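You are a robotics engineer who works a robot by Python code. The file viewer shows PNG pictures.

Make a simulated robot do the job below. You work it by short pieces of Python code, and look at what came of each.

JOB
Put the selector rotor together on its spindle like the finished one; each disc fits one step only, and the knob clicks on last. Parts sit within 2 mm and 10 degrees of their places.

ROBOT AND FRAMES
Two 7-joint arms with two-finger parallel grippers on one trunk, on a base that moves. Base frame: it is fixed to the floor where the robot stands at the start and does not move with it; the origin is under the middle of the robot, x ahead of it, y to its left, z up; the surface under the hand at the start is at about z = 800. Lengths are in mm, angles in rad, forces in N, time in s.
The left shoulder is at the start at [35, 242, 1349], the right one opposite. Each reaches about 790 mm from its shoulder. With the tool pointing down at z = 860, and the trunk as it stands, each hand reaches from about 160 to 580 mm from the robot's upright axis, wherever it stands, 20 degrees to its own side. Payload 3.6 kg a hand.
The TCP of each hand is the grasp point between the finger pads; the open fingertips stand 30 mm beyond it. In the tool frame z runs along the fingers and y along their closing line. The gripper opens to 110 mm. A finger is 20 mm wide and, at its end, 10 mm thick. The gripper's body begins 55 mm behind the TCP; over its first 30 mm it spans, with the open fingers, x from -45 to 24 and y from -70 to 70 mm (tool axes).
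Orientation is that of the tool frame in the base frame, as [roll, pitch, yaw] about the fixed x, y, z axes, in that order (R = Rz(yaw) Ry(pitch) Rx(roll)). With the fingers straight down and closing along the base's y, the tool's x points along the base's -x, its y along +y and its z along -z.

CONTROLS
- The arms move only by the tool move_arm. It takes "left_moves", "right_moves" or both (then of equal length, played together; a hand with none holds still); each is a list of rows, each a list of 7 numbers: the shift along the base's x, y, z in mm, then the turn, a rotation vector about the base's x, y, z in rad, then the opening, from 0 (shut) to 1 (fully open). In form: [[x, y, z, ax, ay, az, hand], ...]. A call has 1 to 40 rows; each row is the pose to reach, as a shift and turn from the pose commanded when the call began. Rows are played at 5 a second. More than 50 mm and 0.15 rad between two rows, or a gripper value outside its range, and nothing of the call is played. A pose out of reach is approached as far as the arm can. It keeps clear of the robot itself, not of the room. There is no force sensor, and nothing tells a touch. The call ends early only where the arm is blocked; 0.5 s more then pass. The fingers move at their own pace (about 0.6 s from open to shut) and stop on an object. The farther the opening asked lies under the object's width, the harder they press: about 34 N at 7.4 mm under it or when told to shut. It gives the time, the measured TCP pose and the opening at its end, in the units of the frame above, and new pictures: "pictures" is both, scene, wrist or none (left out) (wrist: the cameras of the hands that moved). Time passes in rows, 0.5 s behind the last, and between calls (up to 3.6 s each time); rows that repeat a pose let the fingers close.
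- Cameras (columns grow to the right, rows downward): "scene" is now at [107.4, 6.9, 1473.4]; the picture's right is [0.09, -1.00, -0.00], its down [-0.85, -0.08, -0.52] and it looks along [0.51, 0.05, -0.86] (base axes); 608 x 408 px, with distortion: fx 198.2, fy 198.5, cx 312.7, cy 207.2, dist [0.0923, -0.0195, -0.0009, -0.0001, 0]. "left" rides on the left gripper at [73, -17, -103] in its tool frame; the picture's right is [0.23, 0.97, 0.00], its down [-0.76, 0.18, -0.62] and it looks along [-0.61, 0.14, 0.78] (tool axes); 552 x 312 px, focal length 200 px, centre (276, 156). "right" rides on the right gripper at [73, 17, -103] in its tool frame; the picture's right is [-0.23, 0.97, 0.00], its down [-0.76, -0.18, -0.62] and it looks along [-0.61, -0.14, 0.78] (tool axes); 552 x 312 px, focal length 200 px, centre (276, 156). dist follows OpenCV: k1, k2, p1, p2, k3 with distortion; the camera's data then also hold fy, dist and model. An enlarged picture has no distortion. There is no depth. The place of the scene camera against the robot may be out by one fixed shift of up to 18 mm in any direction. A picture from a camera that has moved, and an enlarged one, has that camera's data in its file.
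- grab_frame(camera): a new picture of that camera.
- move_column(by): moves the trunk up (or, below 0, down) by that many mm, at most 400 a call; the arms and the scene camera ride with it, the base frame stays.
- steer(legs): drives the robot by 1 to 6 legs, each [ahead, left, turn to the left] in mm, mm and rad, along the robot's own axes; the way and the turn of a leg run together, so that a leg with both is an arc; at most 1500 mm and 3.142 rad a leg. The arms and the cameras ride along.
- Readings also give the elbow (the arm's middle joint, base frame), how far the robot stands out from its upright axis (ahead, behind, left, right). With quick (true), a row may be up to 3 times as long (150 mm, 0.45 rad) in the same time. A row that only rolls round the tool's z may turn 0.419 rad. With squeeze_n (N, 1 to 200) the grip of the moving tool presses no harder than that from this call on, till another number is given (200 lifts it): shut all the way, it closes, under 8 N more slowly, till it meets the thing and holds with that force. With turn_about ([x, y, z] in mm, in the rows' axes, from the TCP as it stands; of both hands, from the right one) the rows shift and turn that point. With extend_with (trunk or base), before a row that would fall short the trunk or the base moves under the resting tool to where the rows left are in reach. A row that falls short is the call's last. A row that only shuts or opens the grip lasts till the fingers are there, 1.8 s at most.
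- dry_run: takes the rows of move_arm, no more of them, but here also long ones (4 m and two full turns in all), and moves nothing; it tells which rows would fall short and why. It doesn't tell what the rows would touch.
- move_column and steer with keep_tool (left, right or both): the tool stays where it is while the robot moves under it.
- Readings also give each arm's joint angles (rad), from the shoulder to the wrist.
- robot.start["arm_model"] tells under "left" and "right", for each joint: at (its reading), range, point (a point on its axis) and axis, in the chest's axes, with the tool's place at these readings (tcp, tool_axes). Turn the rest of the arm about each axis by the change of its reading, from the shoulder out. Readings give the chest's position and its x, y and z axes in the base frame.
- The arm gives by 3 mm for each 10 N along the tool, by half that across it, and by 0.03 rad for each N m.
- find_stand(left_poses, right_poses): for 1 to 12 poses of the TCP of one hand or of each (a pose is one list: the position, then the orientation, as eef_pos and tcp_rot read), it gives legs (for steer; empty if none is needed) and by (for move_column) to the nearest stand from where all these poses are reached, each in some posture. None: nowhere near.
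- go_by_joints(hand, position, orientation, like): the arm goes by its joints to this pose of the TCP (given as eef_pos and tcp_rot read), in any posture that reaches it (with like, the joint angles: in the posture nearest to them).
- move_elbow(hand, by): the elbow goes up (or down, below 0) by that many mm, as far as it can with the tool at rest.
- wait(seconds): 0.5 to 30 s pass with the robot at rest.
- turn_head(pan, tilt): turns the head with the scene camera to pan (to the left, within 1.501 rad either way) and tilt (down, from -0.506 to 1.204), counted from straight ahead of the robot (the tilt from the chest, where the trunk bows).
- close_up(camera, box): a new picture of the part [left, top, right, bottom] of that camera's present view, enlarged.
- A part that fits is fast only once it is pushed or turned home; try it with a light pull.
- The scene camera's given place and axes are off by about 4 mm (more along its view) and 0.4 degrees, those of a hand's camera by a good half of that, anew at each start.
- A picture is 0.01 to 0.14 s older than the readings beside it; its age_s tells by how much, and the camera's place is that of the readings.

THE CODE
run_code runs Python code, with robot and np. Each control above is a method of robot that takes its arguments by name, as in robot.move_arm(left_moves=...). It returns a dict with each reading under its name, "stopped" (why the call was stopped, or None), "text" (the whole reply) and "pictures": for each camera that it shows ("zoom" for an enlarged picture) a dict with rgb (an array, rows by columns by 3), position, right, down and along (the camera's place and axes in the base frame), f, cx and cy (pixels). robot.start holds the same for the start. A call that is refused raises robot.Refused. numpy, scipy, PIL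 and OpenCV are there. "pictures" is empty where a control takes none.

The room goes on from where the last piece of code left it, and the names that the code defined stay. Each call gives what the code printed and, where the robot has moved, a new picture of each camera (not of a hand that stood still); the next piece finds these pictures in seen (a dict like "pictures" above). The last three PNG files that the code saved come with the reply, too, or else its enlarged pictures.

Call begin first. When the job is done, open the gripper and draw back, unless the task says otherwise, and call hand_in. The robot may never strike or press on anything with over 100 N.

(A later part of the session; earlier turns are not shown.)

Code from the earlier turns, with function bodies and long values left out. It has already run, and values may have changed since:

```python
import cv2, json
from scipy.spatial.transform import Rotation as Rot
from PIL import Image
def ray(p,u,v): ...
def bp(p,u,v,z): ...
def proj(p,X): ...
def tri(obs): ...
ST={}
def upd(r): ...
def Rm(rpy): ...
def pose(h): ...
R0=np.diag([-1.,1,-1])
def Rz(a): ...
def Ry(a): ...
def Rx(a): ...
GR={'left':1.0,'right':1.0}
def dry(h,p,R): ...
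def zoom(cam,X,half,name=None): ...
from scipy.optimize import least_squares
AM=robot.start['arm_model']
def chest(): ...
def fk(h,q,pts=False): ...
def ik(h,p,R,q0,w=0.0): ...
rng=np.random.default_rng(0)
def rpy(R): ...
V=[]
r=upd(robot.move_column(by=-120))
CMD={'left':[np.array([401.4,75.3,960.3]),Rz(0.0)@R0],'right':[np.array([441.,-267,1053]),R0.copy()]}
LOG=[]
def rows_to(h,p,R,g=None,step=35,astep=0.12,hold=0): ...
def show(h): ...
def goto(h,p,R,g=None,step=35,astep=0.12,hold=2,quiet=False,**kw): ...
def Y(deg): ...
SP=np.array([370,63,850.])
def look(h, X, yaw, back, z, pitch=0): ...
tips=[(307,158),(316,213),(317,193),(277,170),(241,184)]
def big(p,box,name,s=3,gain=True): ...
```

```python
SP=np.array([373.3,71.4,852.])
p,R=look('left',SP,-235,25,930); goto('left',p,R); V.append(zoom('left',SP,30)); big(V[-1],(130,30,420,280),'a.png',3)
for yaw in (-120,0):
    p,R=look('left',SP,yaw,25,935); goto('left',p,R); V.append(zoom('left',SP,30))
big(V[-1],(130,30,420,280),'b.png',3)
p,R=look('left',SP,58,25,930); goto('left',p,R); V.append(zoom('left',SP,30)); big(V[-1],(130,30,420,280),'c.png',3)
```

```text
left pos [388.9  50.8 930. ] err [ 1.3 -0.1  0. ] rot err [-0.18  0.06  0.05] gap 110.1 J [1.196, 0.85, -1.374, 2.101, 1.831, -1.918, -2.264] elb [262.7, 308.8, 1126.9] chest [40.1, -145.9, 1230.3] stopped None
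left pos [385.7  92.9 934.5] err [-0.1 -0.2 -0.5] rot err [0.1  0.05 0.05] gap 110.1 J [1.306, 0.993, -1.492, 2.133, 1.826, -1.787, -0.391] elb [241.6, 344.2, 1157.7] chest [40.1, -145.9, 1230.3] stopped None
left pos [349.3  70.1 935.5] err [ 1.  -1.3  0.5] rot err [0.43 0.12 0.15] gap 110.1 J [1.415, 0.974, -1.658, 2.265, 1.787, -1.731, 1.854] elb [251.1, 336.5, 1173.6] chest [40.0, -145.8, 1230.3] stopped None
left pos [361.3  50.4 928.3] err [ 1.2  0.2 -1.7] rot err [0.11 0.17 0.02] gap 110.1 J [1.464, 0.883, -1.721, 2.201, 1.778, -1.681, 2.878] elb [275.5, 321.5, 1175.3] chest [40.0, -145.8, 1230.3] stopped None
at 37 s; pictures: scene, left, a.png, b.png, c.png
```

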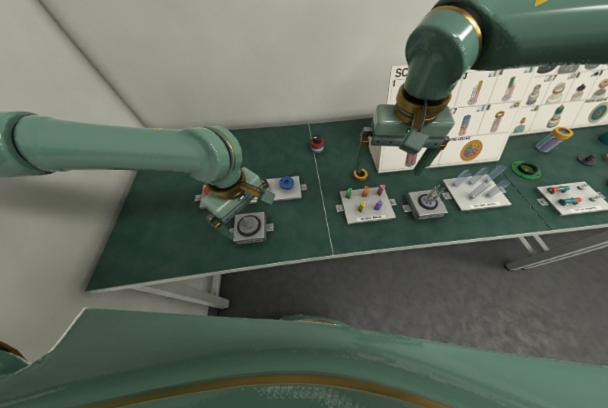

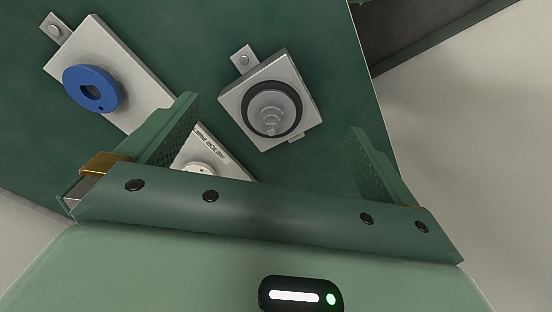

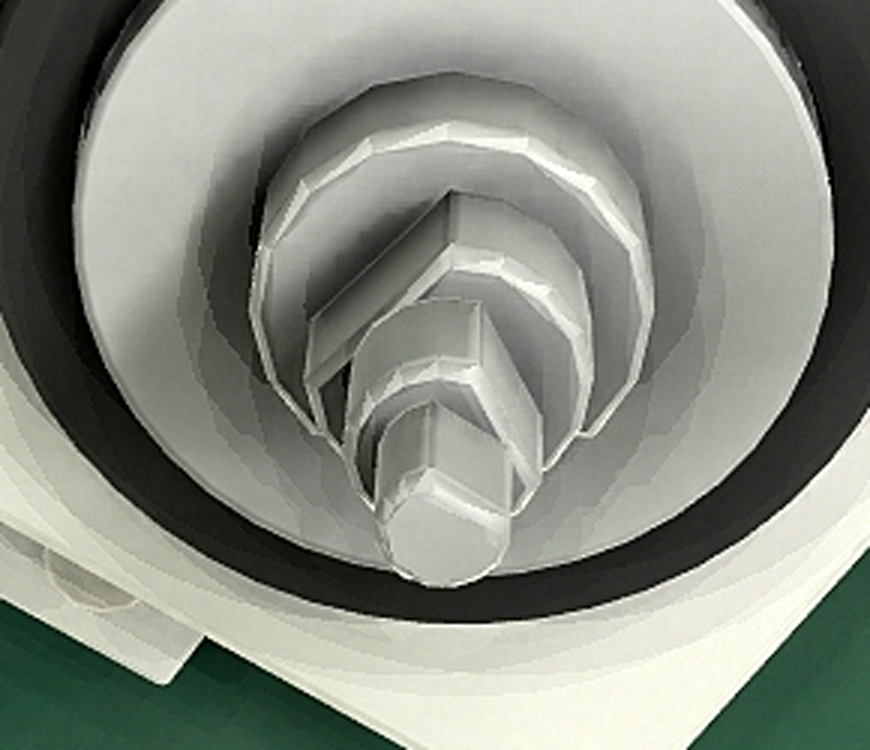

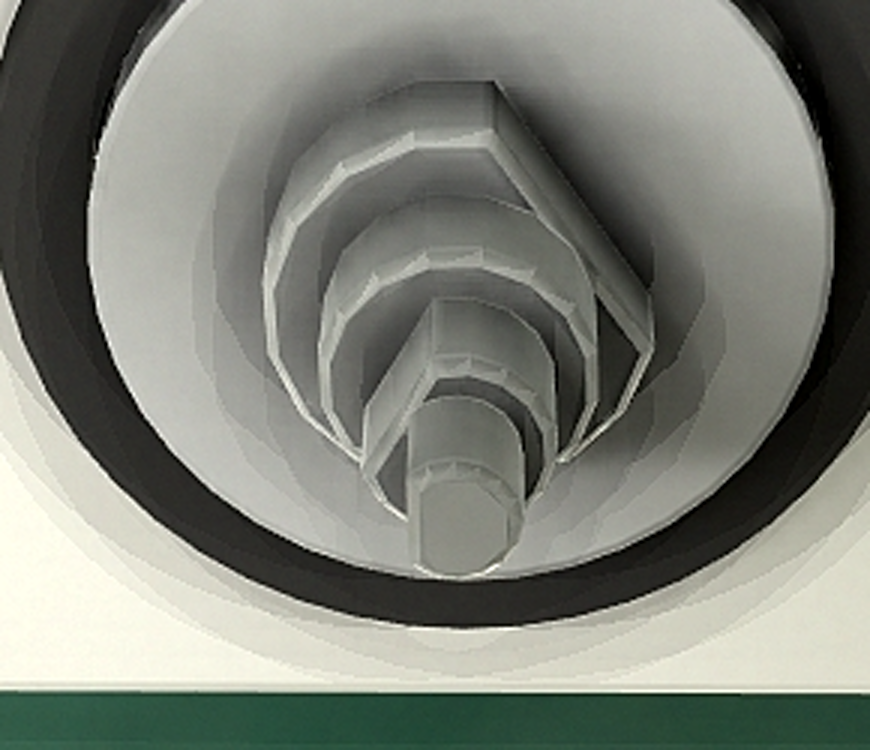

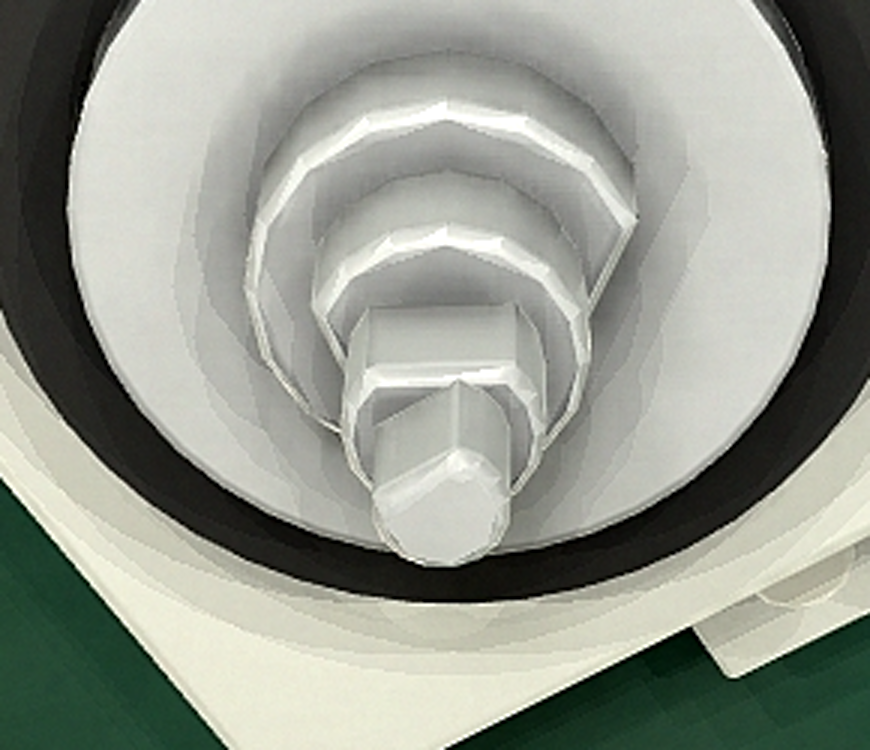

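```python
def unc(pt,box,s): return ((pt[0]+0.5)/s-0.5+box[0],(pt[1]+0.5)/s-0.5+box[1])
crop={1:((200,60),4),2:((200,30),4),4:((140,20),4),5:((130,30),3),7:((130,30),3),8:((130,30),3)}
# (view, step, side(+1 ccw / -1 cw), top?, px)
O=[(1,0,1,0,(500,122)),(1,0,1,1,(503,148)),(1,0,-1,1,(722,520)),
(2,0,1,0,(268,185)),(2,0,-1,0,(625,157)),(2,0,1,1,(265,243)),(2,0,-1,1,(630,222)),
(4,1,1,0,(343,260)),(4,1,-1,0,(590,319)),(4,1,1,1,(338,330)),(4,1,-1,1,(590,388)),(4,3,1,0,(480,515)),(4,3,1,1,(477,600)),
(5,1,1,0,(311,320)),(5,1,-1,0,(452,191)),(5,1,-1,1,(453,245)),(5,2,1,0,(479,301)),(5,2,1,1,(478,363)),(5,2,-1,0,(541,418)),(5,3,1,0,(435,402)),(5,3,1,1,(433,467)),(5,3,-1,0,(508,450)),
(7,0,1,0,(494,81)),(7,0,1,1,(493,130)),(7,0,-1,0,(651,300)),(7,2,-1,0,(436,298)),(7,2,-1,1,(435,358)),(7,2,1,0,(365,412)),(7,3,-1,0,(412,415)),
(8,2,1,0,(370,308)),(8,2,-1,0,(517,303)),(8,2,1,1,(368,366)),(8,2,-1,1,(517,363)),(8,3,1,0,(378,425)),(8,3,-1,0,(459,381)),(8,3,-1,1,(457,450))]
def spt(x,st,sd,top):
    z0,h,r,al,th=x[2+5*st:7+5*st]; a=np.radians(th+sd*al)
    return np.array([x[0]+r*np.cos(a),x[1]+r*np.sin(a),z0+h*top])
x0=np.r_[373,71, 835,7,15,45,133, 843,7,11,45,0, 851,7,7,45,-110, 860,9,5,45,-80]
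vs=sorted(crop)
def f(x):
    o=[]
    for v,st,sd,top,px in O:
        dv=x[22+3*vs.index(v):25+3*vs.index(v)]
        o+=list((proj(V[v],spt(x,st,sd,top)-dv)-unc(px,*crop[v]))/0.7)
    return np.r_[o,x[22:]/1.0]
s=least_squares(f,np.r_[x0,np.zeros(18)],loss='soft_l1'); x=s.x; XS=x.copy()
print(x[:2]);print(x[2:22].reshape(4,5));print(x[22:].reshape(-1,3)); print(s.fun[:2*len(O)].reshape(-1,2).round(1).T)
```

```text
[373.185  71.001]
[[ 834.625    7.636   13.701   45.468  137.518]
 [ 843.469    7.842    9.397   45.823    2.822]
 [ 852.406    7.849    6.403   47.217 -107.567]
 [ 861.545    7.997    4.03    45.76   -77.658]]
[[-0.208 -0.     1.002]
 [-0.49  -0.337 -0.619]
 [ 0.079  0.558  0.44 ]
 [ 0.033  0.342 -0.141]
 [-0.078 -1.351 -1.068]
 [ 0.77   0.329  0.298]]
[[-0.4 -0.1  0.5  0.6 -0.6  0.2 -0.3  0.5  0.6 -1.5 -0.5  0.9 -0.5  1.   0.3 -1.3  0.3  0.1 -0.4 -0.3 -0.9  1.  -0.   0.3 -0.4  0.  -0.5  0.4 -0.1 -0.1 -0.2
  -1.2 -0.   1.1  0.   0.2]
 [-0.7 -0.3  2.5 -0.4  0.6  0.6 -1.1 -0.6  0.5 -1.6  0.2  1.4 -0.1  0.3 -0.1  0.5  0.1 -0.9  0.3 -0.2  0.5 -0.6  0.8 -0.2 -0.4  1.  -0.3 -0.4 -0.2 -0.9  0.1
   0.5  0.4 -0.3  0.6 -0.4]]
at 37 s; pictures: none, as the robot has not moved
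```

```python
PT={'blue':np.array([543,-10,825.]),'knob':np.array([525,62,832.]),'white':np.array([508,135,825.]),'red':np.array([490,223,825.])}
W={k:[] for k in PT}
goto('left',[400,70,940],Y(0))
for k,nm in (('white','a.png'),('red','b.png'),('blue','c.png')):
    p,R=look('left',PT[k],0,0,915); goto('left',p,R)
    W[k].append(zoom('left',PT[k],36,nm))
```

```text
left pos [400.4  69.4 938.7] err [ 0.4 -0.6 -1.3] rot err [0.15 0.   0.03] gap 110.1 J [1.435, 0.906, -1.614, 2.08, 1.85, -1.733, 1.728] elb [265.9, 321.9, 1174.4] chest [40.1, -145.8, 1230.3] stopped None
left pos [507.1 135.3 912. ] err [-0.9  0.3 -3. ] rot err [0.15 0.   0.03] gap 110.1 J [1.377, 0.834, -1.529, 1.573, 1.864, -1.663, 1.258] elb [282.5, 306.2, 1158.7] chest [40.1, -145.8, 1230.3] stopped None
left pos [488.6 221.5 912.6] err [-1.4 -1.5 -2.4] rot err [0.15 0.   0.03] gap 110.1 J [1.337, 1.028, -1.485, 1.587, 1.874, -1.63, 1.059] elb [237.9, 349.6, 1169.1] chest [40.3, -146.1, 1230.3] stopped None
left pos [541.5 -10.2 913.7] err [-1.5 -0.2 -1.3] rot err [0.15 0.   0.15] gap 110.1 J [1.412, 0.421, -1.545, 1.326, 1.876, -1.721, 1.447] elb [344.4, 198.5, 1151.5] chest [40.0, -145.3, 1230.3] stopped None
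at 44 s; pictures: scene, left, a.png, b.png, c.png
```

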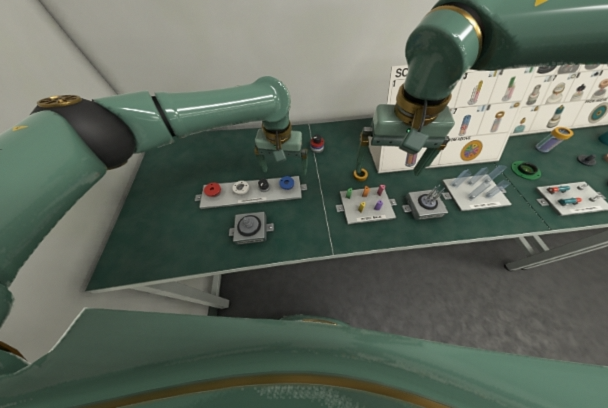

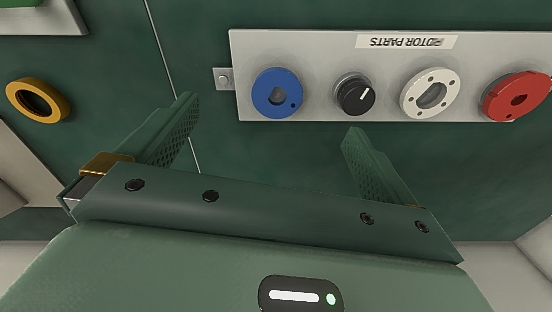

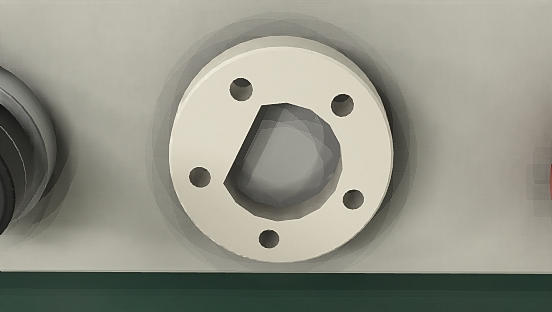

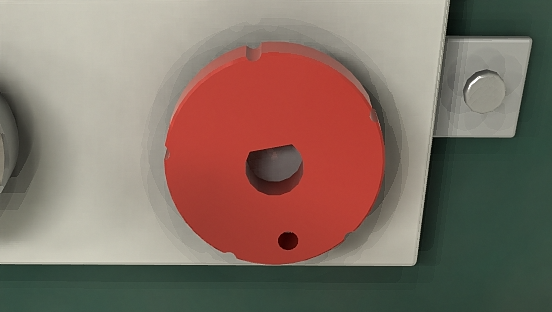

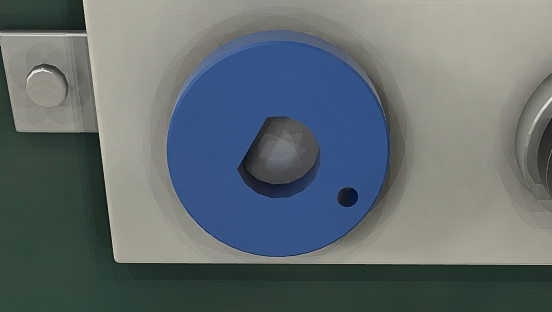

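```python
p,R=look('left',PT['knob'],0,0,920); goto('left',p,R); W['knob'].append(zoom('left',PT['knob'],30))
for k in ('knob','blue','white','red'):
    p,R=look('left',PT[k],-100,25,920); goto('left',p,R)
    W[k].append(zoom('left',PT[k],34))
Image.fromarray(np.vstack([np.hstack([W['knob'][0]['rgb'],W['knob'][1]['rgb']]),np.hstack([W['blue'][1]['rgb'],W['white'][1]['rgb']]),np.hstack([W['red'][1]['rgb'],W['red'][1]['rgb']*0])])).save('a.png')
```

```text
left pos [523.1  61.5 919.3] err [-1.9 -0.5 -0.7] rot err [0.15 0.   0.03] gap 110.1 J [1.401, 0.642, -1.529, 1.499, 1.878, -1.717, 1.395] elb [317.7, 260.1, 1153.1] chest [40.0, -145.5, 1230.9] stopped None
left pos [530.3  87.4 919.3] err [ 1.   0.8 -0.7] rot err [-0.16  0.06  0.16] gap 110.1 J [1.285, 0.672, -1.34, 1.47, 1.847, -1.833, -0.393] elb [304.9, 265.1, 1132.8] chest [39.8, -145.0, 1230.9] stopped None
left pos [545.8  15.9 920.7] err [-1.5  1.3  0.7] rot err [-0.05  0.04  0.16] gap 110.1 J [1.323, 0.469, -1.368, 1.339, 1.841, -1.854, -0.311] elb [332.9, 212.2, 1132.6] chest [41.9, -145.1, 1230.9] stopped None
left pos [509.9 159.  919.1] err [-2.4 -0.6 -0.9] rot err [ 0.34 -0.04  0.21] gap 110.1 J [1.258, 0.862, -1.326, 1.553, 1.855, -1.791, -0.515] elb [265.3, 313.8, 1142.0] chest [42.0, -146.0, 1231.5] stopped None
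left pos [493.4 247.2 922.1] err [-0.9 -0.4  2.1] rot err [ 0.34 -0.04  0.21] gap 110.1 J [1.206, 1.038, -1.267, 1.532, 1.874, -1.745, -0.735] elb [223.6, 351.9, 1154.3] chest [41.9, -145.9, 1231.5] stopped None
at 54 s; pictures: scene, left, a.png
```

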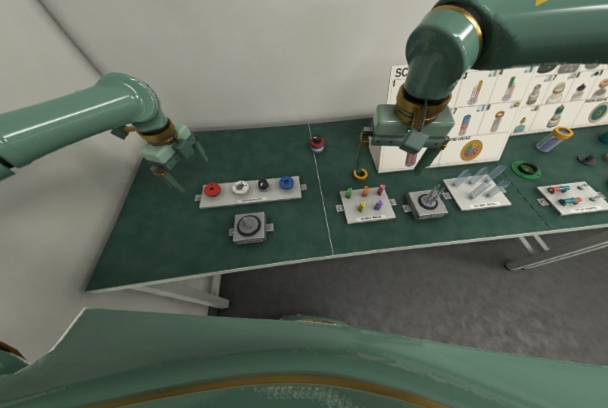

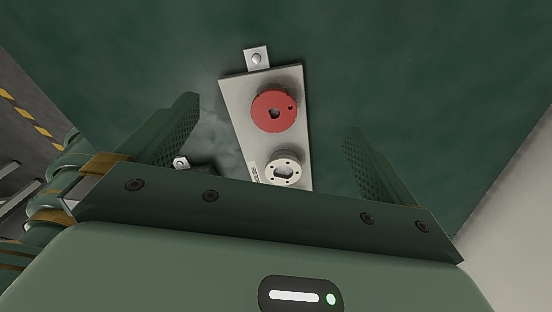

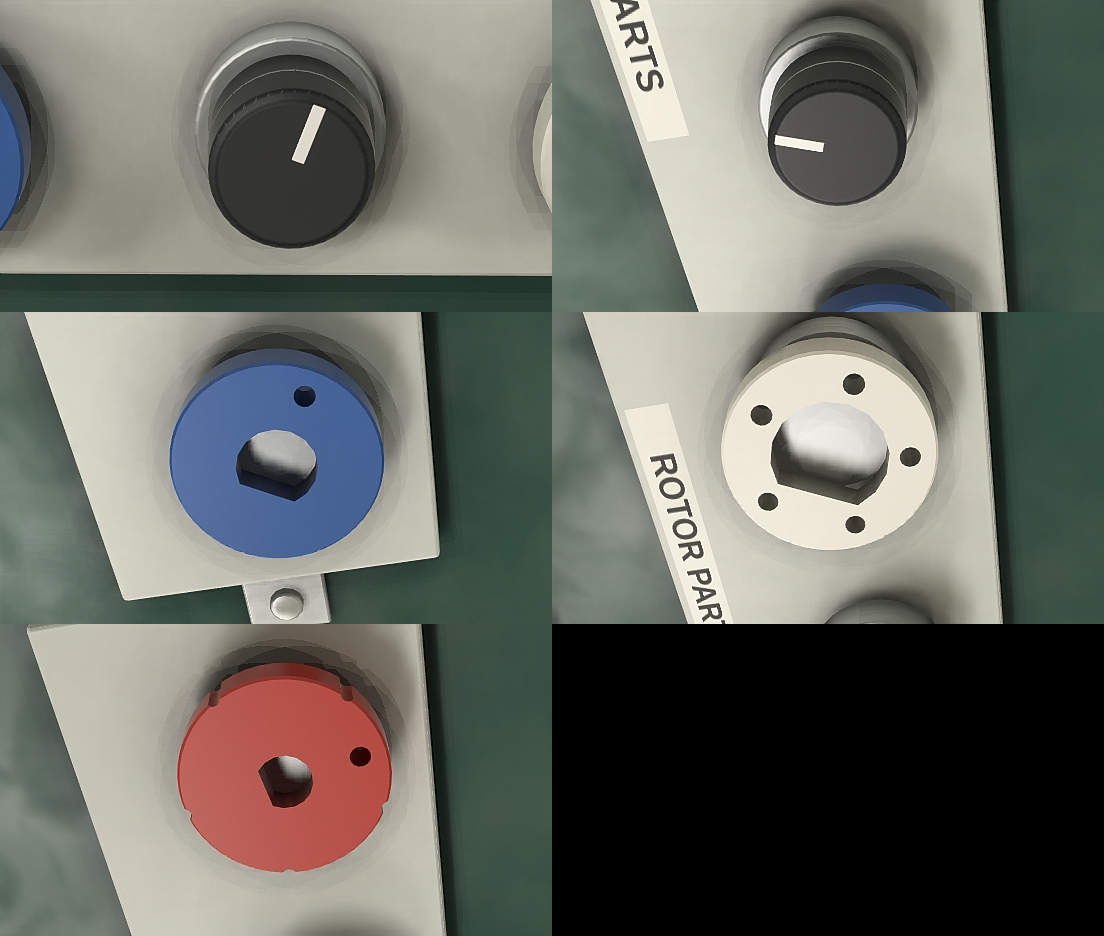

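```python
F={'white':[((261,105),(225,171)),((223,183),(306,192)),((241,89),(216,190)),((342,105),(209,103)),((353,200),(301,72)),((269,239),(358,145)),((200,177),(303,212))],
'blue':[((267,117),(240,171)),((237,169),(297,189)),((347,197),(304,84))],
'red':[((248,152),(273,181)),((293,144),(258,146)),((288,241),(360,132))],
'knob':[((319,106),(223,140)),((298,162),(271,147))]}
for k in F:
    Xs=[]
    for a,b in F[k]:
        X,e=tri([(W[k][0],)+a,(W[k][1],)+b]); Xs.append(X); print(k,X,e)
    zz=np.mean([X[2] for X in Xs])
    for i in (0,1):
        A=bp(W[k][i],*F[k][0][i],zz);B=bp(W[k][i],*F[k][1][i],zz); d=B-A
        print('  dir',np.degrees(np.arctan2(d[1],d[0])),'len',np.linalg.norm(d))
def ortho(p,c,z,half=35,s=12,name=None,grid=5):
    n=int(2*half*s); g=(np.arange(n)+0.5)/s-half
    # picture: up=+x, left=+y
    Xg=np.stack([c[0]-g[:,None]+0*g[None,:],c[1]-g[None,:]+0*g[:,None],np.full((n,n),z)],-1)
    uv=proj(p,Xg).astype(np.float32)
    im=cv2.remap(p['rgb'],uv[...,0],uv[...,1],cv2.INTER_CUBIC)
    if name: Image.fromarray(im).save(name)
    return im
```

```text
white [496.934 129.797 824.529] [0.822 0.822]
white [516.534 125.124 824.303] [0.779 0.779]
white [494.704 124.763 824.624] [0.638 0.638]
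white [492.964 146.876 824.742] [0.688 0.688]
white [513.311 155.362 825.227] [0.802 0.802]
white [527.676 138.52  825.005] [0.728 0.728]
white [516.178 119.707 824.583] [0.79 0.79]
  dir -13.42702894478215 len 20.01992026374199
  dir -13.039913053892835 len 20.117342176571935
blue [534.77  -14.173 824.749] [0.09 0.09]
blue [548.495 -18.287 824.235] [0.372 0.372]
blue [548.733   8.337 824.834] [0.035 0.035]
  dir -16.819569002526848 len 13.84928306943524
  dir -16.122579308633508 len 14.517797075295624
red [489.81  216.592 826.086] [0.317 0.317]
red [485.709 225.9   826.631] [0.059 0.059]
red [509.172 230.711 826.718] [0.192 0.192]
  dir 113.51768231378807 len 10.342515696970226
  dir 113.73050660944551 len 9.671704259435227
knob [512.821  67.042 834.971] [0.323 0.323]
knob [523.714  65.961 835.132] [0.234 0.234]
  dir -5.730281761220978 len 11.083106747253053
  dir -5.876466589024535 len 10.871789258709063
at 54 s; pictures: none, as the robot has not moved
```

```python
goto('left',[490,150,960],Y(-30))
R=Rz(np.radians(-20))@Ry(np.radians(-15))@R0
p=[640,-55,960]
t=robot.dry_run(left_moves=rows_to('left',p,R))['text']; print(t)
if 'short' not in t:
    goto('left',p,R)
    SM=[zoom('left',[743,-96,828],30,'a.png')]
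```

```text
left pos [490.5 149.1 960.9] err [ 0.5 -0.9  0.9] rot err [ 0.34 -0.06  0.52] gap 110.1 J [1.398, 0.925, -1.426, 1.703, 1.962, -1.831, 0.833] elb [264.5, 327.3, 1174.0] chest [41.8, -145.6, 1231.5] stopped None
every row is in reach
left pos [641.1 -53.6 961. ] err [1.1 1.4 1. ] rot err [ 0.34  0.35 -0.03] gap 110.1 J [1.435, 0.215, -1.37, 0.972, 1.651, -1.571, 0.866] elb [367.1, 132.6, 1160.7] chest [40.8, -145.2, 1230.1] stopped None
at 59 s; pictures: scene, left, a.png
```

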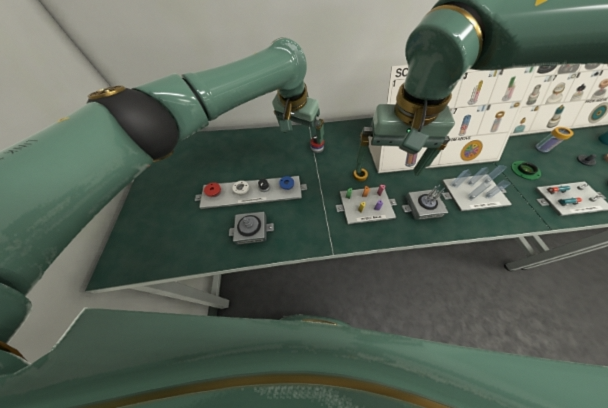

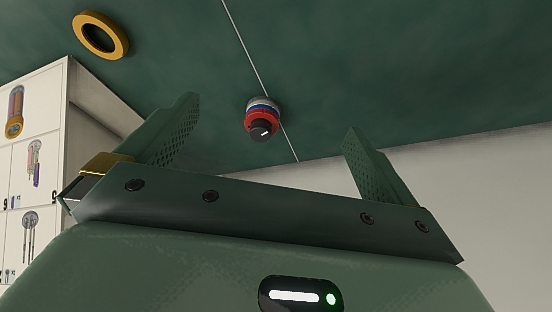

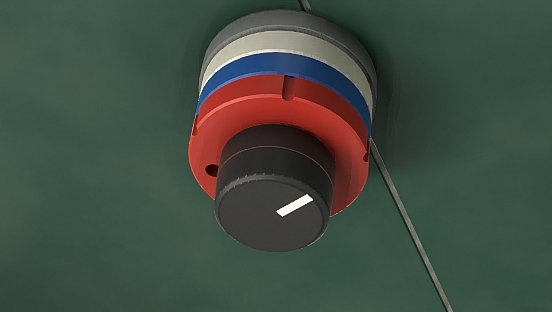

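```python
goto('left',[600,40,960],Rz(np.radians(-55))@Ry(np.radians(-15))@R0)
SM.append(zoom('left',[743,-96,828],27,'a.png'))
p=SM[0]
for zt in (845,850,855):
    c=bp(p,271,214,zt); a=bp(p,310,197,zt); b=bp(p,279,213,zt); print(zt,c,np.degrees(np.arctan2(*(a-b)[1::-1])))
```

```text
left pos [600.3  37.6 960.5] err [ 0.3 -2.4  0.5] rot err [ 0.06 -0.   -0.09] gap 110.1 J [1.36, 0.553, -1.285, 1.269, 1.824, -1.599, 0.18] elb [325.5, 238.5, 1148.6] chest [40.0, -145.6, 1228.6] stopped None
845 [748.541 -97.364 845.   ] 120.29667759608863
850 [743.303 -95.823 850.   ] 120.29667759608904
855 [738.065 -94.282 855.   ] 120.29667759608895
at 60 s; pictures: scene, left, a.png
```

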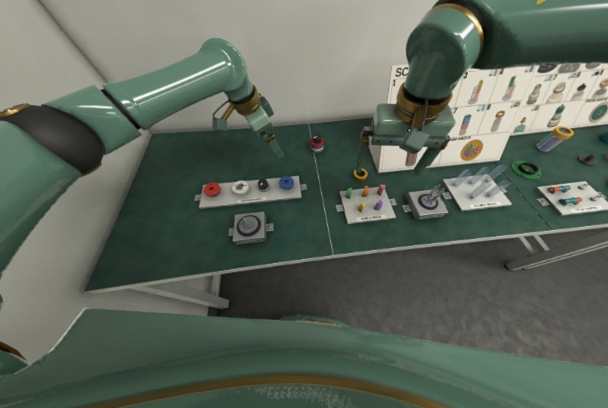

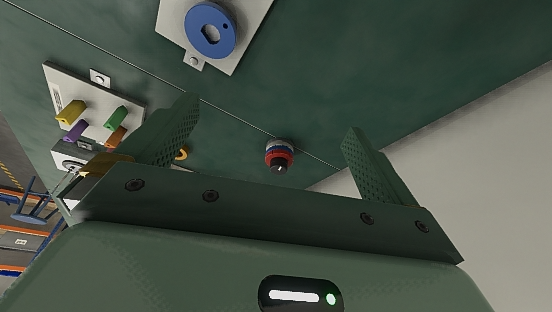

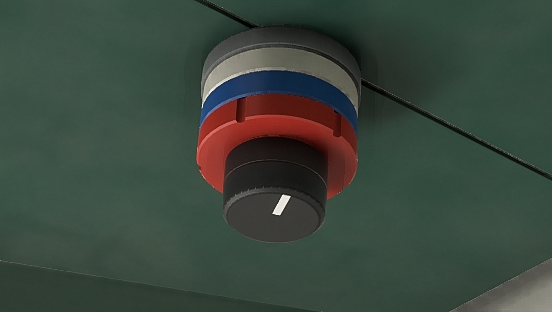

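```python
A,e=tri([(SM[0],310,197),(SM[1],286,195)]); B,e2=tri([(SM[0],279,213),(SM[1],277,214)]); print(A,e,B,e2)
N,e=tri([(SM[0],288,100),(SM[1],240,122)]); print('notch top',N,e)
zt=(A[2]+B[2])/2
c=bp(SM[0],271,214,zt); print('centre',c)
for zr in (N[2]-1,N[2],N[2]+1):
    m=bp(SM[0],212,170,zr); print(zr,m,np.linalg.norm((m-c)[:2]),np.degrees(np.arctan2(*(m-c)[1::-1])))
big(SM[0],(170,0,400,270),'a.png',4,False)
```

```text
[735.609 -83.677 852.282] [0.233 0.233] [742.173 -93.198 851.509] [0.472 0.472]
notch top [718.87  -88.234 833.399] [0.275 0.275]
centre [741.317 -95.239 851.895]
832.3993694379781 [ 742.733 -114.495  832.399] 19.307552118131547 -85.79495154937636
833.3993694379781 [ 741.776 -114.123  833.399] 18.88953693114274 -88.6070901864173
834.3993694379781 [ 740.82  -113.752  834.399] 18.519014667110927 -91.53907183992548
at 60 s; pictures: a.png
```

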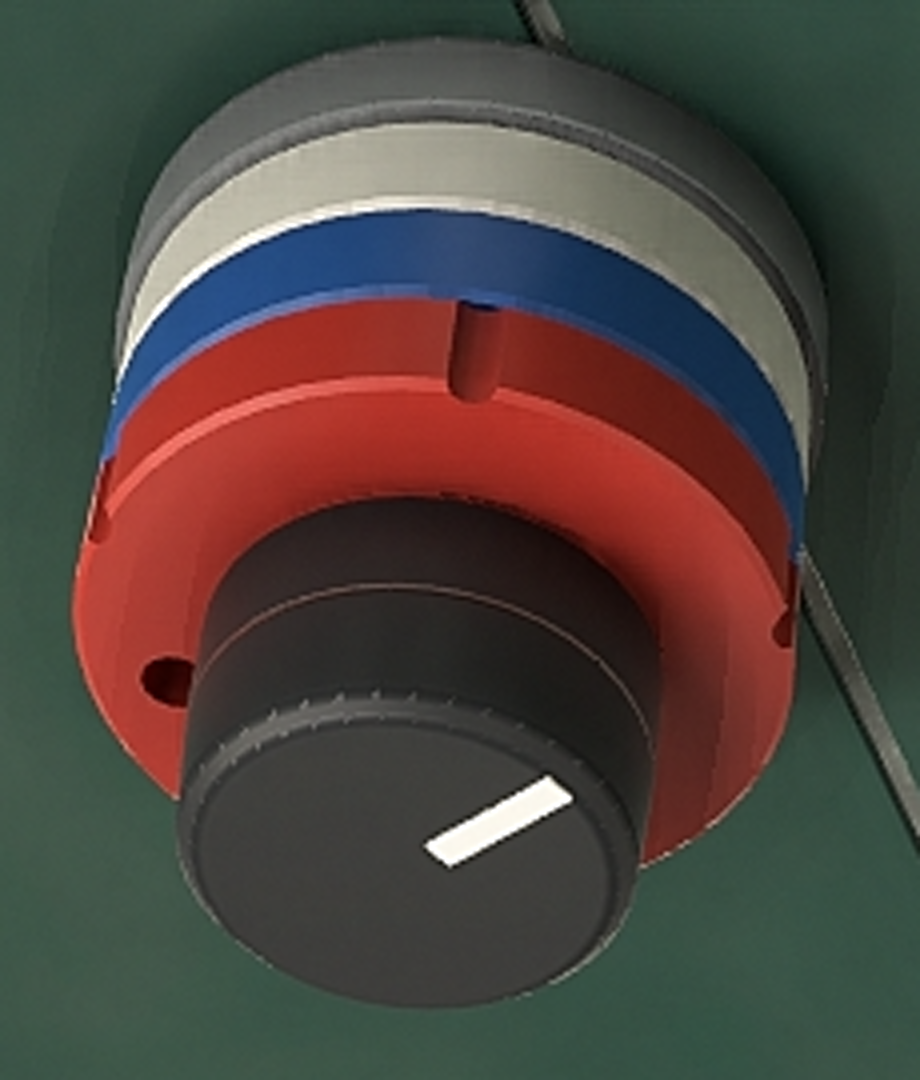

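```python
def fit_circle_pts(Q):
    Q=np.asarray(Q)[:,:2]; A=np.c_[2*Q,np.ones(len(Q))]; s=np.linalg.lstsq(A,(Q**2).sum(1),rcond=None)[0]
    return s[:2],np.sqrt(s[2]+s[:2]@s[:2])
for i in (0,1):
    print(fit_circle_pts([bp(W['white'][i],*f[i],824.8) for f in F['white'][2:]]))
goto('left',[509,137,930],Y(-77))
RR=Rz(np.radians(80))@Ry(np.radians(-35))@R0
pr=np.array([373,71,0])+Rz(np.radians(80))@np.array([-190,-20,935])
print(pr)
qr=np.array(ST['right_joint angles']); rg=np.array(AM['right']['range'])
print(qr)
for i in range(25):
    q0=qr.copy(); q0[4:]=rng.uniform(rg[4:,0],rg[4:,1])
    q,e=ik('right',pr,RR,q0,0.3)
    if e<1: print(q,fk('right',q,True)[2][3], np.min(np.minimum(q-rg[:,0],rg[:,1]-q)))
dry('right',pr,RR)
```

```text
(array([509.636, 136.718]), np.float64(18.886046965355245))
(array([508.36 , 137.563]), np.float64(18.69414465199882))
left pos [511.7 138.8 933.7] err [2.7 1.8 3.7] rot err [ 0.31 -0.08  0.3 ] gap 110.1 J [1.312, 0.833, -1.36, 1.58, 1.892, -1.824, -0.037] elb [277.9, 306.8, 1149.7] chest [40.3, -145.6, 1228.6] stopped None
[ 359.703 -119.586  935.   ]
[ 1.953  0.562 -1.852  1.887 -1.887  1.646 -2.361]
[ 0.291 -0.062 -0.531  2.095  2.812  2.282  1.696] [ 139.316 -352.937  925.485] 0.050000000000000266
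[ 0.291 -0.062 -0.531  2.095  2.812  2.282  1.696] [ 139.316 -352.937  925.485] 0.050000000000000266
[ 2.034  0.138 -2.443  2.094 -2.812  0.319 -1.79 ] [ 359.766 -411.548 1312.738] 0.050000000000000266
[ 1.219  0.514 -1.556  2.095  1.308 -1.158  0.53 ] [ 315.553 -515.121 1098.941] 0.4184724230842818
[ 1.696  0.407 -2.066  2.095  1.143 -0.686  0.759] [ 356.324 -487.16  1216.371] 0.4185823273890841
[ 2.034  0.138 -2.443  2.094 -2.812  0.319 -1.79 ] [ 359.766 -411.551 1312.734] 0.050000000000000266
[ 0.693  0.364 -0.991  2.095 -2.812  1.699  2.494] [ 237.627 -475.565  984.332] 0.050000000000000266
[ 1.124  0.508 -1.455  2.094 -2.51   1.248  2.952] [ 304.336 -513.756 1077.382] 0.050000000000000266
[ 1.855  0.308 -2.241  2.094 -2.417  0.507 -2.449] [ 362.331 -460.111 1260.752] 0.324519879346294
[ 1.384  0.503 -1.732  2.095  1.273 -1.001  0.586] [ 332.613 -512.421 1137.455] 0.41850795187669076
[ 1.706  0.402 -2.078  2.094 -2.353  0.674 -2.721] [ 356.872 -485.766 1219.178] 0.28098820838717087
[ 2.034  0.138 -2.443  2.094 -2.812  0.319 -1.79 ] [ 359.765 -411.547 1312.739] 0.050000000000000266
[ 1.124  0.508 -1.455  2.094 -2.51   1.248  2.952] [ 304.336 -513.757 1077.385] 0.050000000000000266
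[ 1.124  0.508 -1.455  2.094 -2.51   1.248  2.952] [ 304.337 -513.756 1077.385] 0.05000000000031202
[ 0.693  0.364 -0.991  2.095 -2.812  1.699  2.494] [ 237.627 -475.565  984.332] 0.050000001464787225
[ 1.514  0.476 -1.871  2.095  1.233 -0.874  0.642] [ 344.014 -505.439 1169.303] 0.4185351352447011
[ 1.998  0.178 -2.401  2.095  0.641 -0.352  1.341] [ 361.409 -423.335 1302.238] 0.1646626413173462
[ 1.604  0.447 -1.968  2.094 -2.353  0.782 -2.856] [ 350.694 -497.789 1192.202] 0.14590495765564881
[ 2.022  0.151 -2.429  2.095  0.543 -0.33   1.452] [ 360.38  -415.531 1309.316] 0.13678110774869712
[ 1.851  0.311 -2.236  2.095  0.988 -0.512  0.944] [ 362.259 -460.93  1259.624] 0.32921509221846623
[ 1.757  0.374 -2.133  2.095  1.096 -0.619  0.817] [ 359.273 -478.262 1232.982] 0.4185970239803263
[ 1.82   0.333 -2.202  2.095  1.029 -0.548  0.896] [ 361.523 -467.138 1250.771] 0.36350286567198165
[ 1.236  0.514 -1.574  2.095  1.305 -1.142  0.535] [ 317.424 -515.142 1102.787] 0.4184727197550391
every row is in reach
at 62 s; pictures: scene, left
```

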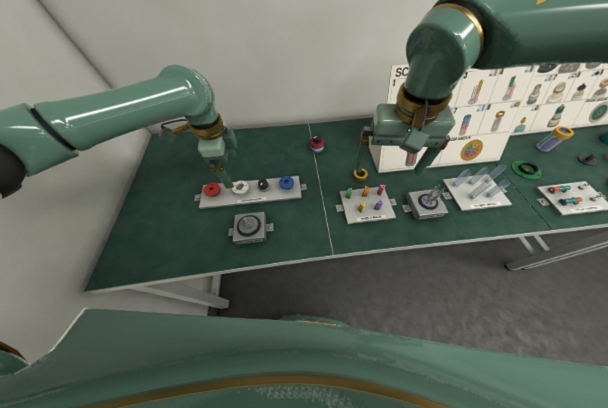

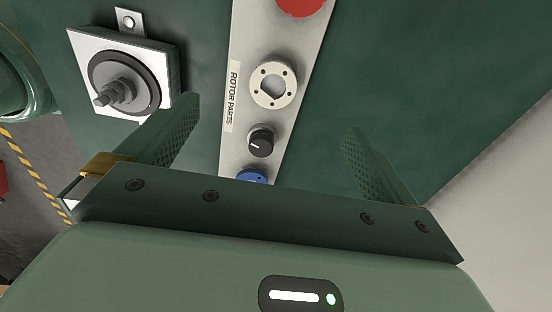

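```python
goto('right',pr+[0,-20,40],RR)
goto('right',pr,RR)
show('left')
z=zoom('right',[373,71,850],27,'a.png'); RV=[z]
```

```text
right pos [ 359.1 -139.6  975.5] err [-0.6 -0.   0.5] rot err [-0.1   0.05  0.15] gap 109.9 J [1.737, 0.515, -1.983, 2.19, -2.241, 0.768, -2.871] elb [343.3, -517.2, 1232.1] chest [41.3, -145.7, 1230.1] stopped None
right pos [ 360.7 -119.1  932.5] err [ 1.   0.5 -2.5] rot err [-0.09  0.09  0.07] gap 109.9 J [1.67, 0.414, -2.042, 2.093, -2.351, 0.71, -2.766] elb [357.1, -486.8, 1210.3] chest [41.1, -145.3, 1228.2] stopped None
left pos [512.2 138.4 932.9] err [3.2 1.4 2.9] rot err [0.34 0.05 0.42] gap 110.1 J [1.314, 0.833, -1.36, 1.578, 1.894, -1.826, -0.035] elb [278.5, 307.2, 1146.7] chest [41.1, -145.3, 1228.2] stopped None
at 66 s; pictures: scene, right, a.png
```

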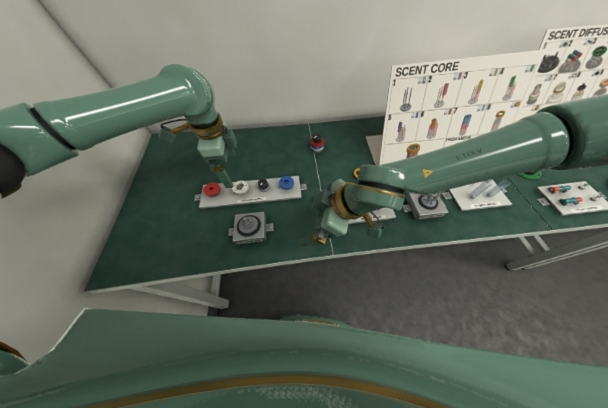

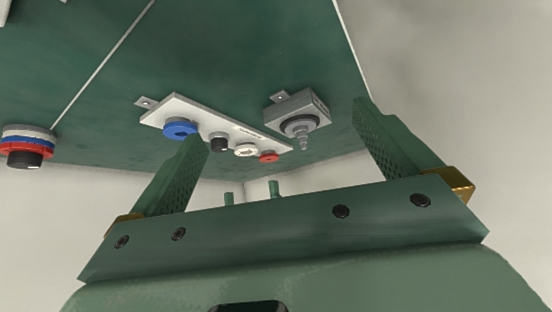

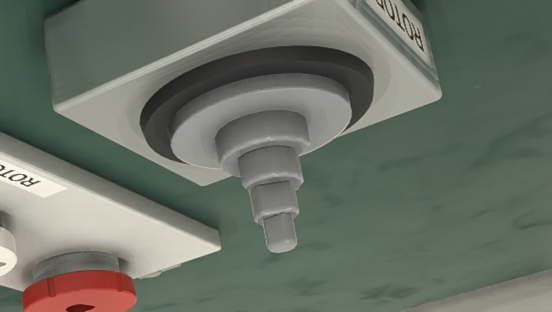

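```python
def T2B(p,h='left'):
    P_,R_=pose(h); return P_+np.asarray(p)@R_.T
def toolcam(z,h='left'):
    P_,R_=pose(h); d=dict(z)
    d['position']=R_.T@(z['position']-P_)
    for k in('right','down','along'): d[k]=R_.T@z[k]
    return d
FG=[]
for g,nm in ((0.6,'a.png'),(0.27,'b.png'),(0.0,'c.png')):
    goto('left',CMD['left'][0],CMD['left'][1],g=g,hold=5)
    z=zoom('left',T2B([0,0,20]),42 if g>0.5 else 30); t=toolcam(z); FG.append((ST['left_finger_gap'],t))
    print(t['position'],t['along'],t['right'])
    im=big(z,(0,0,552,312),None,2)
    gp=ST['left_finger_gap']/2
    for sx in(-10,10):
        for sy in(-gp,gp):
            u,v=proj(t,[sx,sy,30]); cv2.circle(im,(int(2*u+.5),int(2*v+.5)),3,(255,0,0),1)
    Image.fromarray(im).save(nm)
```

```text
left pos [511.8 138.6 932.8] err [2.8 1.6 2.8] rot err [ 0.3  -0.02  0.19] gap 66.2 J [1.314, 0.834, -1.36, 1.58, 1.895, -1.826, -0.04] elb [278.5, 307.2, 1146.7] chest [41.2, -145.2, 1228.2] stopped None
[  72.951  -17.473 -103.064] [-0.607  0.141  0.782] [ 0.226  0.974 -0.001]
left pos [512.3 138.7 933.3] err [3.3 1.7 3.3] rot err [0.27 0.1  0.19] gap 29.2 J [1.316, 0.833, -1.36, 1.576, 1.897, -1.827, -0.042] elb [278.5, 307.2, 1146.7] chest [41.1, -145.2, 1228.2] stopped None
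[  73.368  -17.292 -102.624] [-0.608  0.142  0.782] [ 0.226  0.974 -0.001]
left pos [511.8 138.7 932.7] err [2.8 1.7 2.7] rot err [0.27 0.1  0.19] gap 0.0 J [1.314, 0.833, -1.36, 1.578, 1.897, -1.827, -0.04] elb [278.5, 307.2, 1146.7] chest [41.1, -145.2, 1228.2] stopped None
[  73.623  -16.617 -103.223] [-0.607  0.143  0.782] [ 0.228  0.974 -0.001]
at 71 s; pictures: scene, left, a.png, b.png, c.png
```

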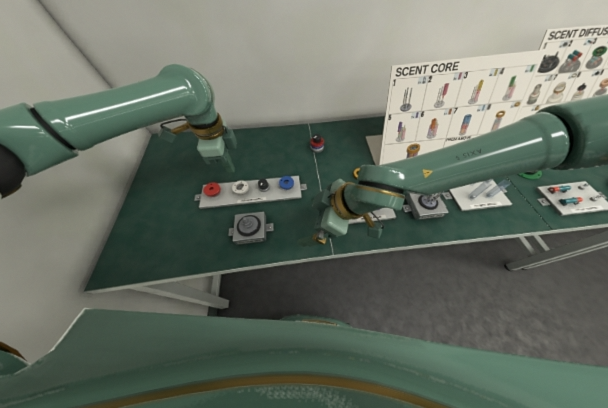

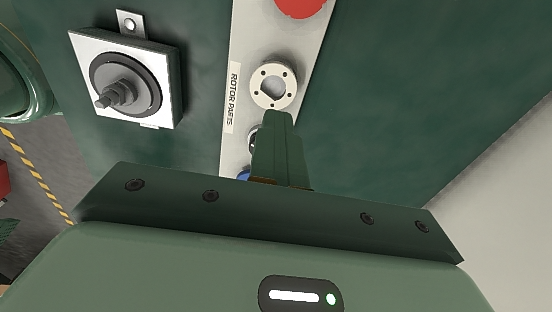

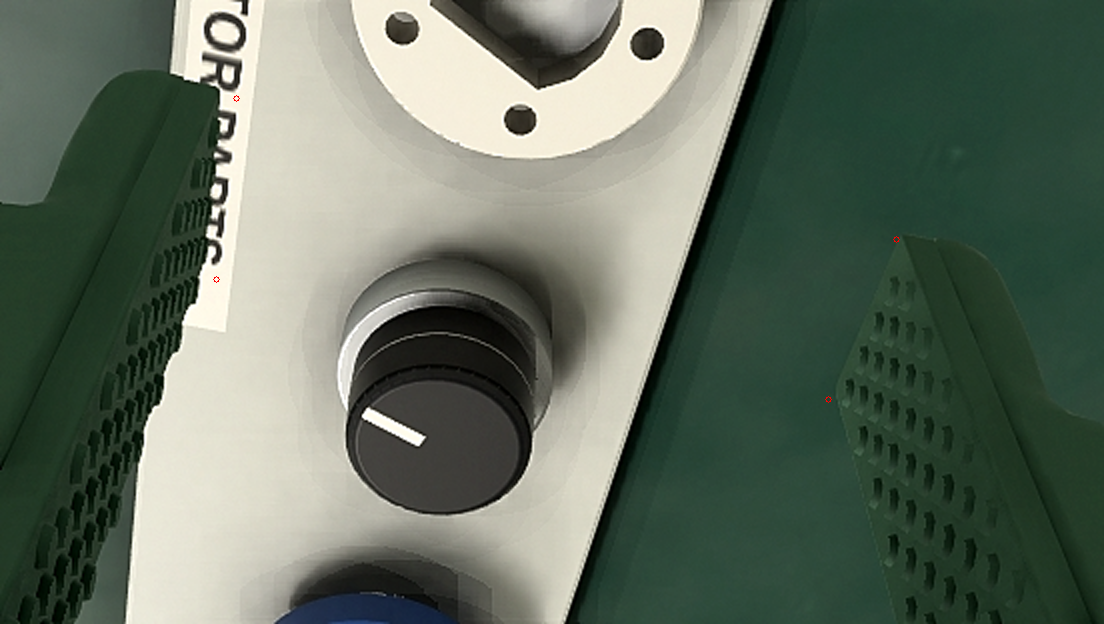

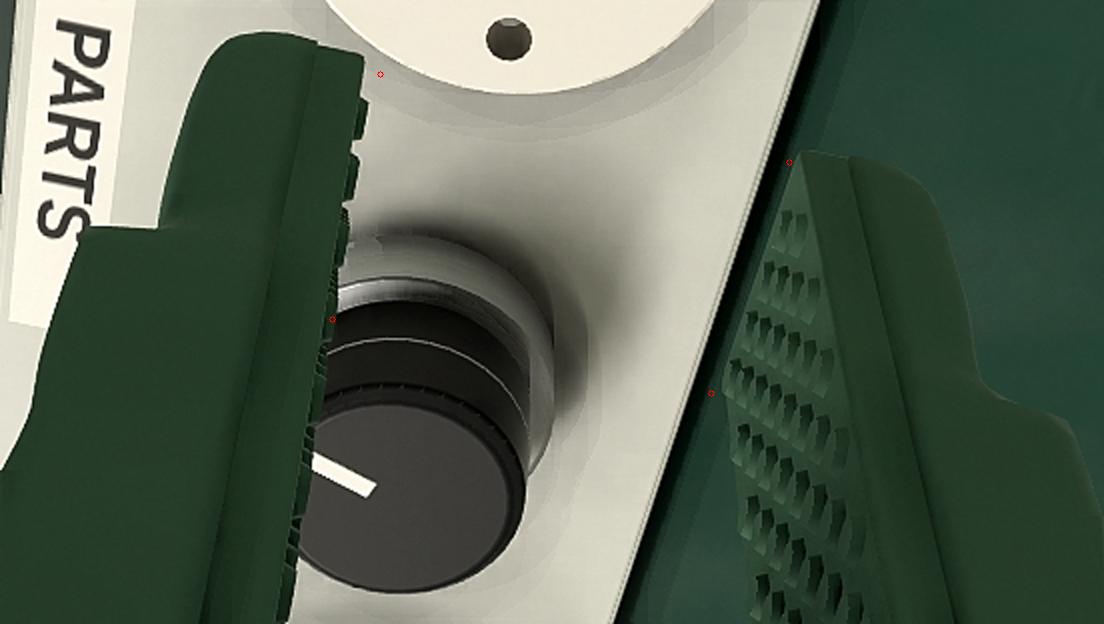

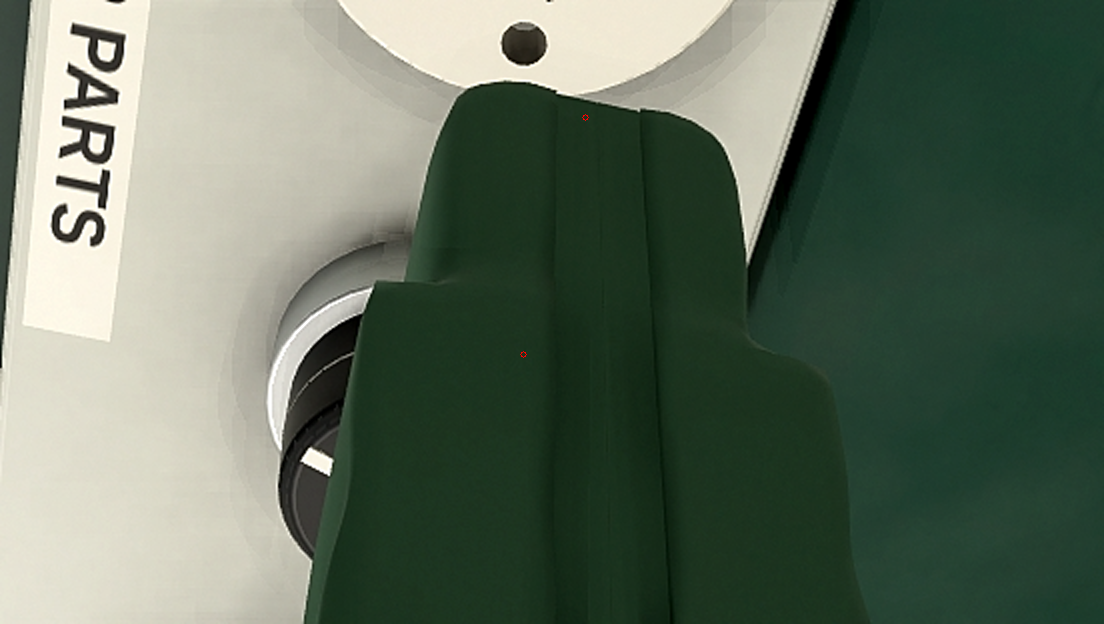

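```python
def nudge(h,d=(0,0,0),rv=(0,0,0),g=None,n=1,hold=2,quiet=False,**kw):
    p,R=CMD[h]
    R2=Rot.from_rotvec(np.radians(rv)).as_matrix()@R
    return goto(h,p+np.array(d,float),R2,g=g,step=max(1e-3,min(35,np.linalg.norm(d)/n+1e-6)),hold=hold,quiet=quiet,**kw)
def servo(h,p,R,g=None,tol=0.5,it=3,**kw):
    p=np.array(p,float)
    goto(h,p,R,g=g,quiet=True,**kw)
    for i in range(it):
        pm,Rm_=pose(h); e=p-pm; er=Rot.from_matrix(R@Rm_.T).as_rotvec()
        print('  err',(-e).round(1),np.degrees(-er).round(2))
        if np.abs(e).max()<tol and np.degrees(np.abs(er)).max()<0.3: break
        CMD[h]=[pm,Rm_]; goto(h,p,R,quiet=True)
    show(h)
servo('left',[509,137,890],Y(-77),g=0.62)
z=zoom('left',[509,137,825],45,'a.png'); W['white'].append(z)
```

```text
err [ 1.3 -0.7  2.9] [0.26 0.15 0.19]
  err [ 0.5  2.4 -1.1] [-0.21 -0.38  0.13]
  err [-0.6 -1.1 -0.8] [ 0.3   0.22 -0.33]
left pos [508.8 136.2 889.6] err [-0.2 -0.8 -0.4] rot err [-0.36  0.3   0.07] gap 68.0 J [1.225, 0.806, -1.358, 1.532, 1.798, -1.728, -0.101] elb [275.7, 300.0, 1127.6] chest [41.2, -145.2, 1228.2] stopped None
at 74 s; pictures: scene, left, a.png
```

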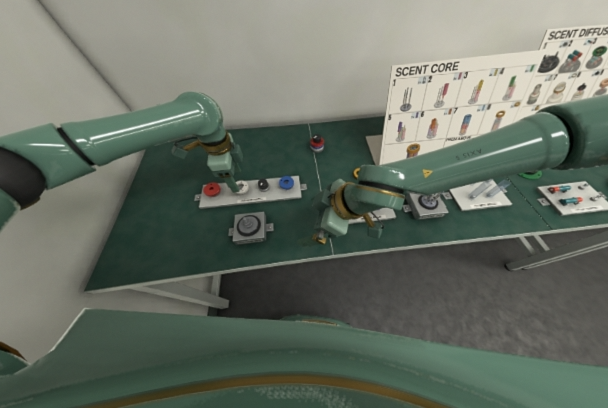

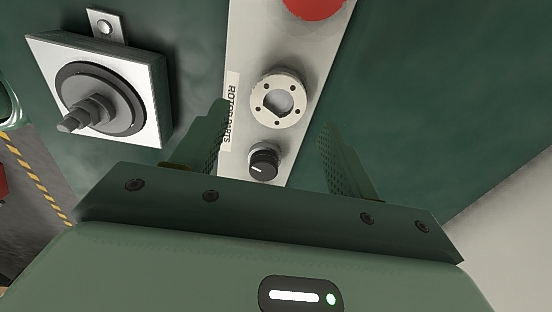

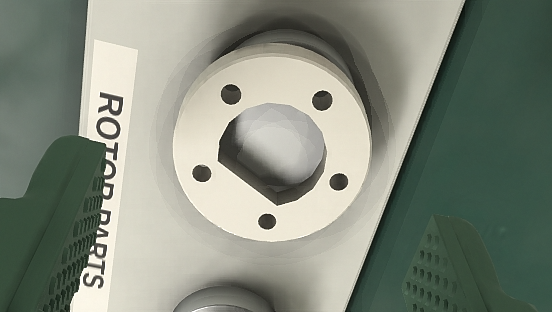

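```python
from scipy.ndimage import map_coordinates, gaussian_filter
def adj(p,d):
    q=dict(p); Rr=Rot.from_rotvec(np.radians(d[3:6])).as_matrix()
    q['position']=np.array(p['position'])+d[:3]
    for k in('right','down','along'):
        v=np.array(p[k]); q[k]=Rr@(v/np.linalg.norm(v))
    return q
def smooth(p):
    if '_s' not in p: p['_s']=gaussian_filter(np.sqrt(p['rgb'].astype(float)/255)*255,(0.7,0.7,0))
    return p['_s']
def find_edges(p,uv,nrm,rad,thr=3.0,pol=None):
    im=smooth(p); s=np.arange(-rad-1,rad+1.01,0.25)
    Q=uv[:,None,:]+nrm[:,None,:]*s[None,:,None]
    val=np.stack([map_coordinates(im[...,c],[Q[...,1],Q[...,0]],order=1,mode='nearest') for c in range(3)],-1)
    G=(val[:,8:]-val[:,:-8])/2; sm=s[4:-4]
    g=np.linalg.norm(G,axis=-1)/np.sqrt(3)
    if pol is not None:
        sg=G.mean(-1)*pol[:,None]; g=np.where((pol[:,None]==0)|(sg>0),g,0)
    k=np.argmax(g*np.exp(-0.5*(sm/(rad*1.0))**2),1); gm=g[np.arange(len(k)),k]
    w=np.clip(g-0.6*gm[:,None],0,None)*(np.abs(sm[None]-sm[k][:,None])<1.6)
    off=(w*sm).sum(1)/(w.sum(1)+1e-9)
    H,Wd=im.shape[:2]
    ok=(gm>thr)&(uv[:,0]>rad+2)&(uv[:,0]<Wd-rad-3)&(uv[:,1]>rad+2)&(uv[:,1]<H-rad-3)&(np.abs(off)<rad-0.3)
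    return uv+nrm*off[:,None],ok
def circ(c,r,z,a):
    X=np.stack([c[0]+r*np.cos(a),c[1]+r*np.sin(a),np.full(len(a),z)],-1)
    N=np.stack([np.cos(a),np.sin(a),0*a],-1); return X,N
def normals2d(p,X,N):
    T=np.cross([0,0,1.],N); uv=proj(p,X); t=proj(p,X+0.05*T)-uv; t/=np.linalg.norm(t,axis=1)[:,None]
    n=np.c_[t[:,1],-t[:,0]]; o=proj(p,X+0.05*N)-uv; n*=np.sign((n*o).sum(1))[:,None]
    return uv,n
# jig params: cx,cy,yaw, half, ztop, r1,z1 (ring near foot), r2,z2 (ring far top), r4,z4 (flange far top), r3,z3 (flange near foot)
def jig_curves(J,az):
    c=J[:2]; Xs=[];Ns=[];pol=[]
    near=az+np.radians(np.arange(-72,73,4)); far=az+np.radians(np.arange(108,253,4))
    for r,z,a,pl in((J[5],J[6],near,1),(J[7],J[8],far,1),(J[9],J[10],far,-1),(J[11],J[12],near,-1)):
        X,N=circ(c,r,z,a); Xs.append(X);Ns.append(N);pol+= [pl]*len(a)
    for k in range(4):
        a0=np.radians(12.5+90*k); a=np.radians(J[2]+90*k)
        if np.cos(a0-az)>0.15: continue
        n=np.array([np.cos(a),np.sin(a),0]); t=np.array([-n[1],n[0],0]); s=np.linspace(-38,38,20)
        Xs.append(np.array([c[0],c[1],J[4]])+J[3]*n+s[:,None]*t); Ns.append(np.tile(n,(20,1))); pol+=[-1]*20
    return np.vstack(Xs),np.vstack(Ns),np.array(pol)
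def azim(p,c): d=np.array(p['position'])[:2]-c[:2]; return np.arctan2(d[1],d[0])
def draw(p,pts,s=2,col=(255,0,0),im=None):
    if im is None: im=big(p,(0,0,552,312),None,s,False).copy()
    for u,v in pts:
        if abs(u)<2000 and abs(v)<2000: cv2.circle(im,(int(round((u+.5)*s-.5)),int(round((v+.5)*s-.5))),1,col,-1)
    return im
print(tri([(V[2],369,290),(V[3],523,136),(V[0],172,290)]),tri([(V[2],77,152),(V[3],224,276),(V[4],409,245),(RV[0],441,96)][:3]))
J=np.array([373.2,71,12.5,41.7,828,33,828,33,831,26.5,834.2,27,831])
ims=[draw(p,proj(p,jig_curves(J,azim(p,J))[0])) for p in (V[4],RV[0])]
Image.fromarray(np.vstack(ims)).save('a.png')
```

```text
(array([423.669,  39.464, 825.505]), array([0.538, 0.524, 0.854])) (array([341.967,  20.035, 824.921]), array([0.316, 0.375, 0.43 ]))
at 74 s; pictures: a.png
```

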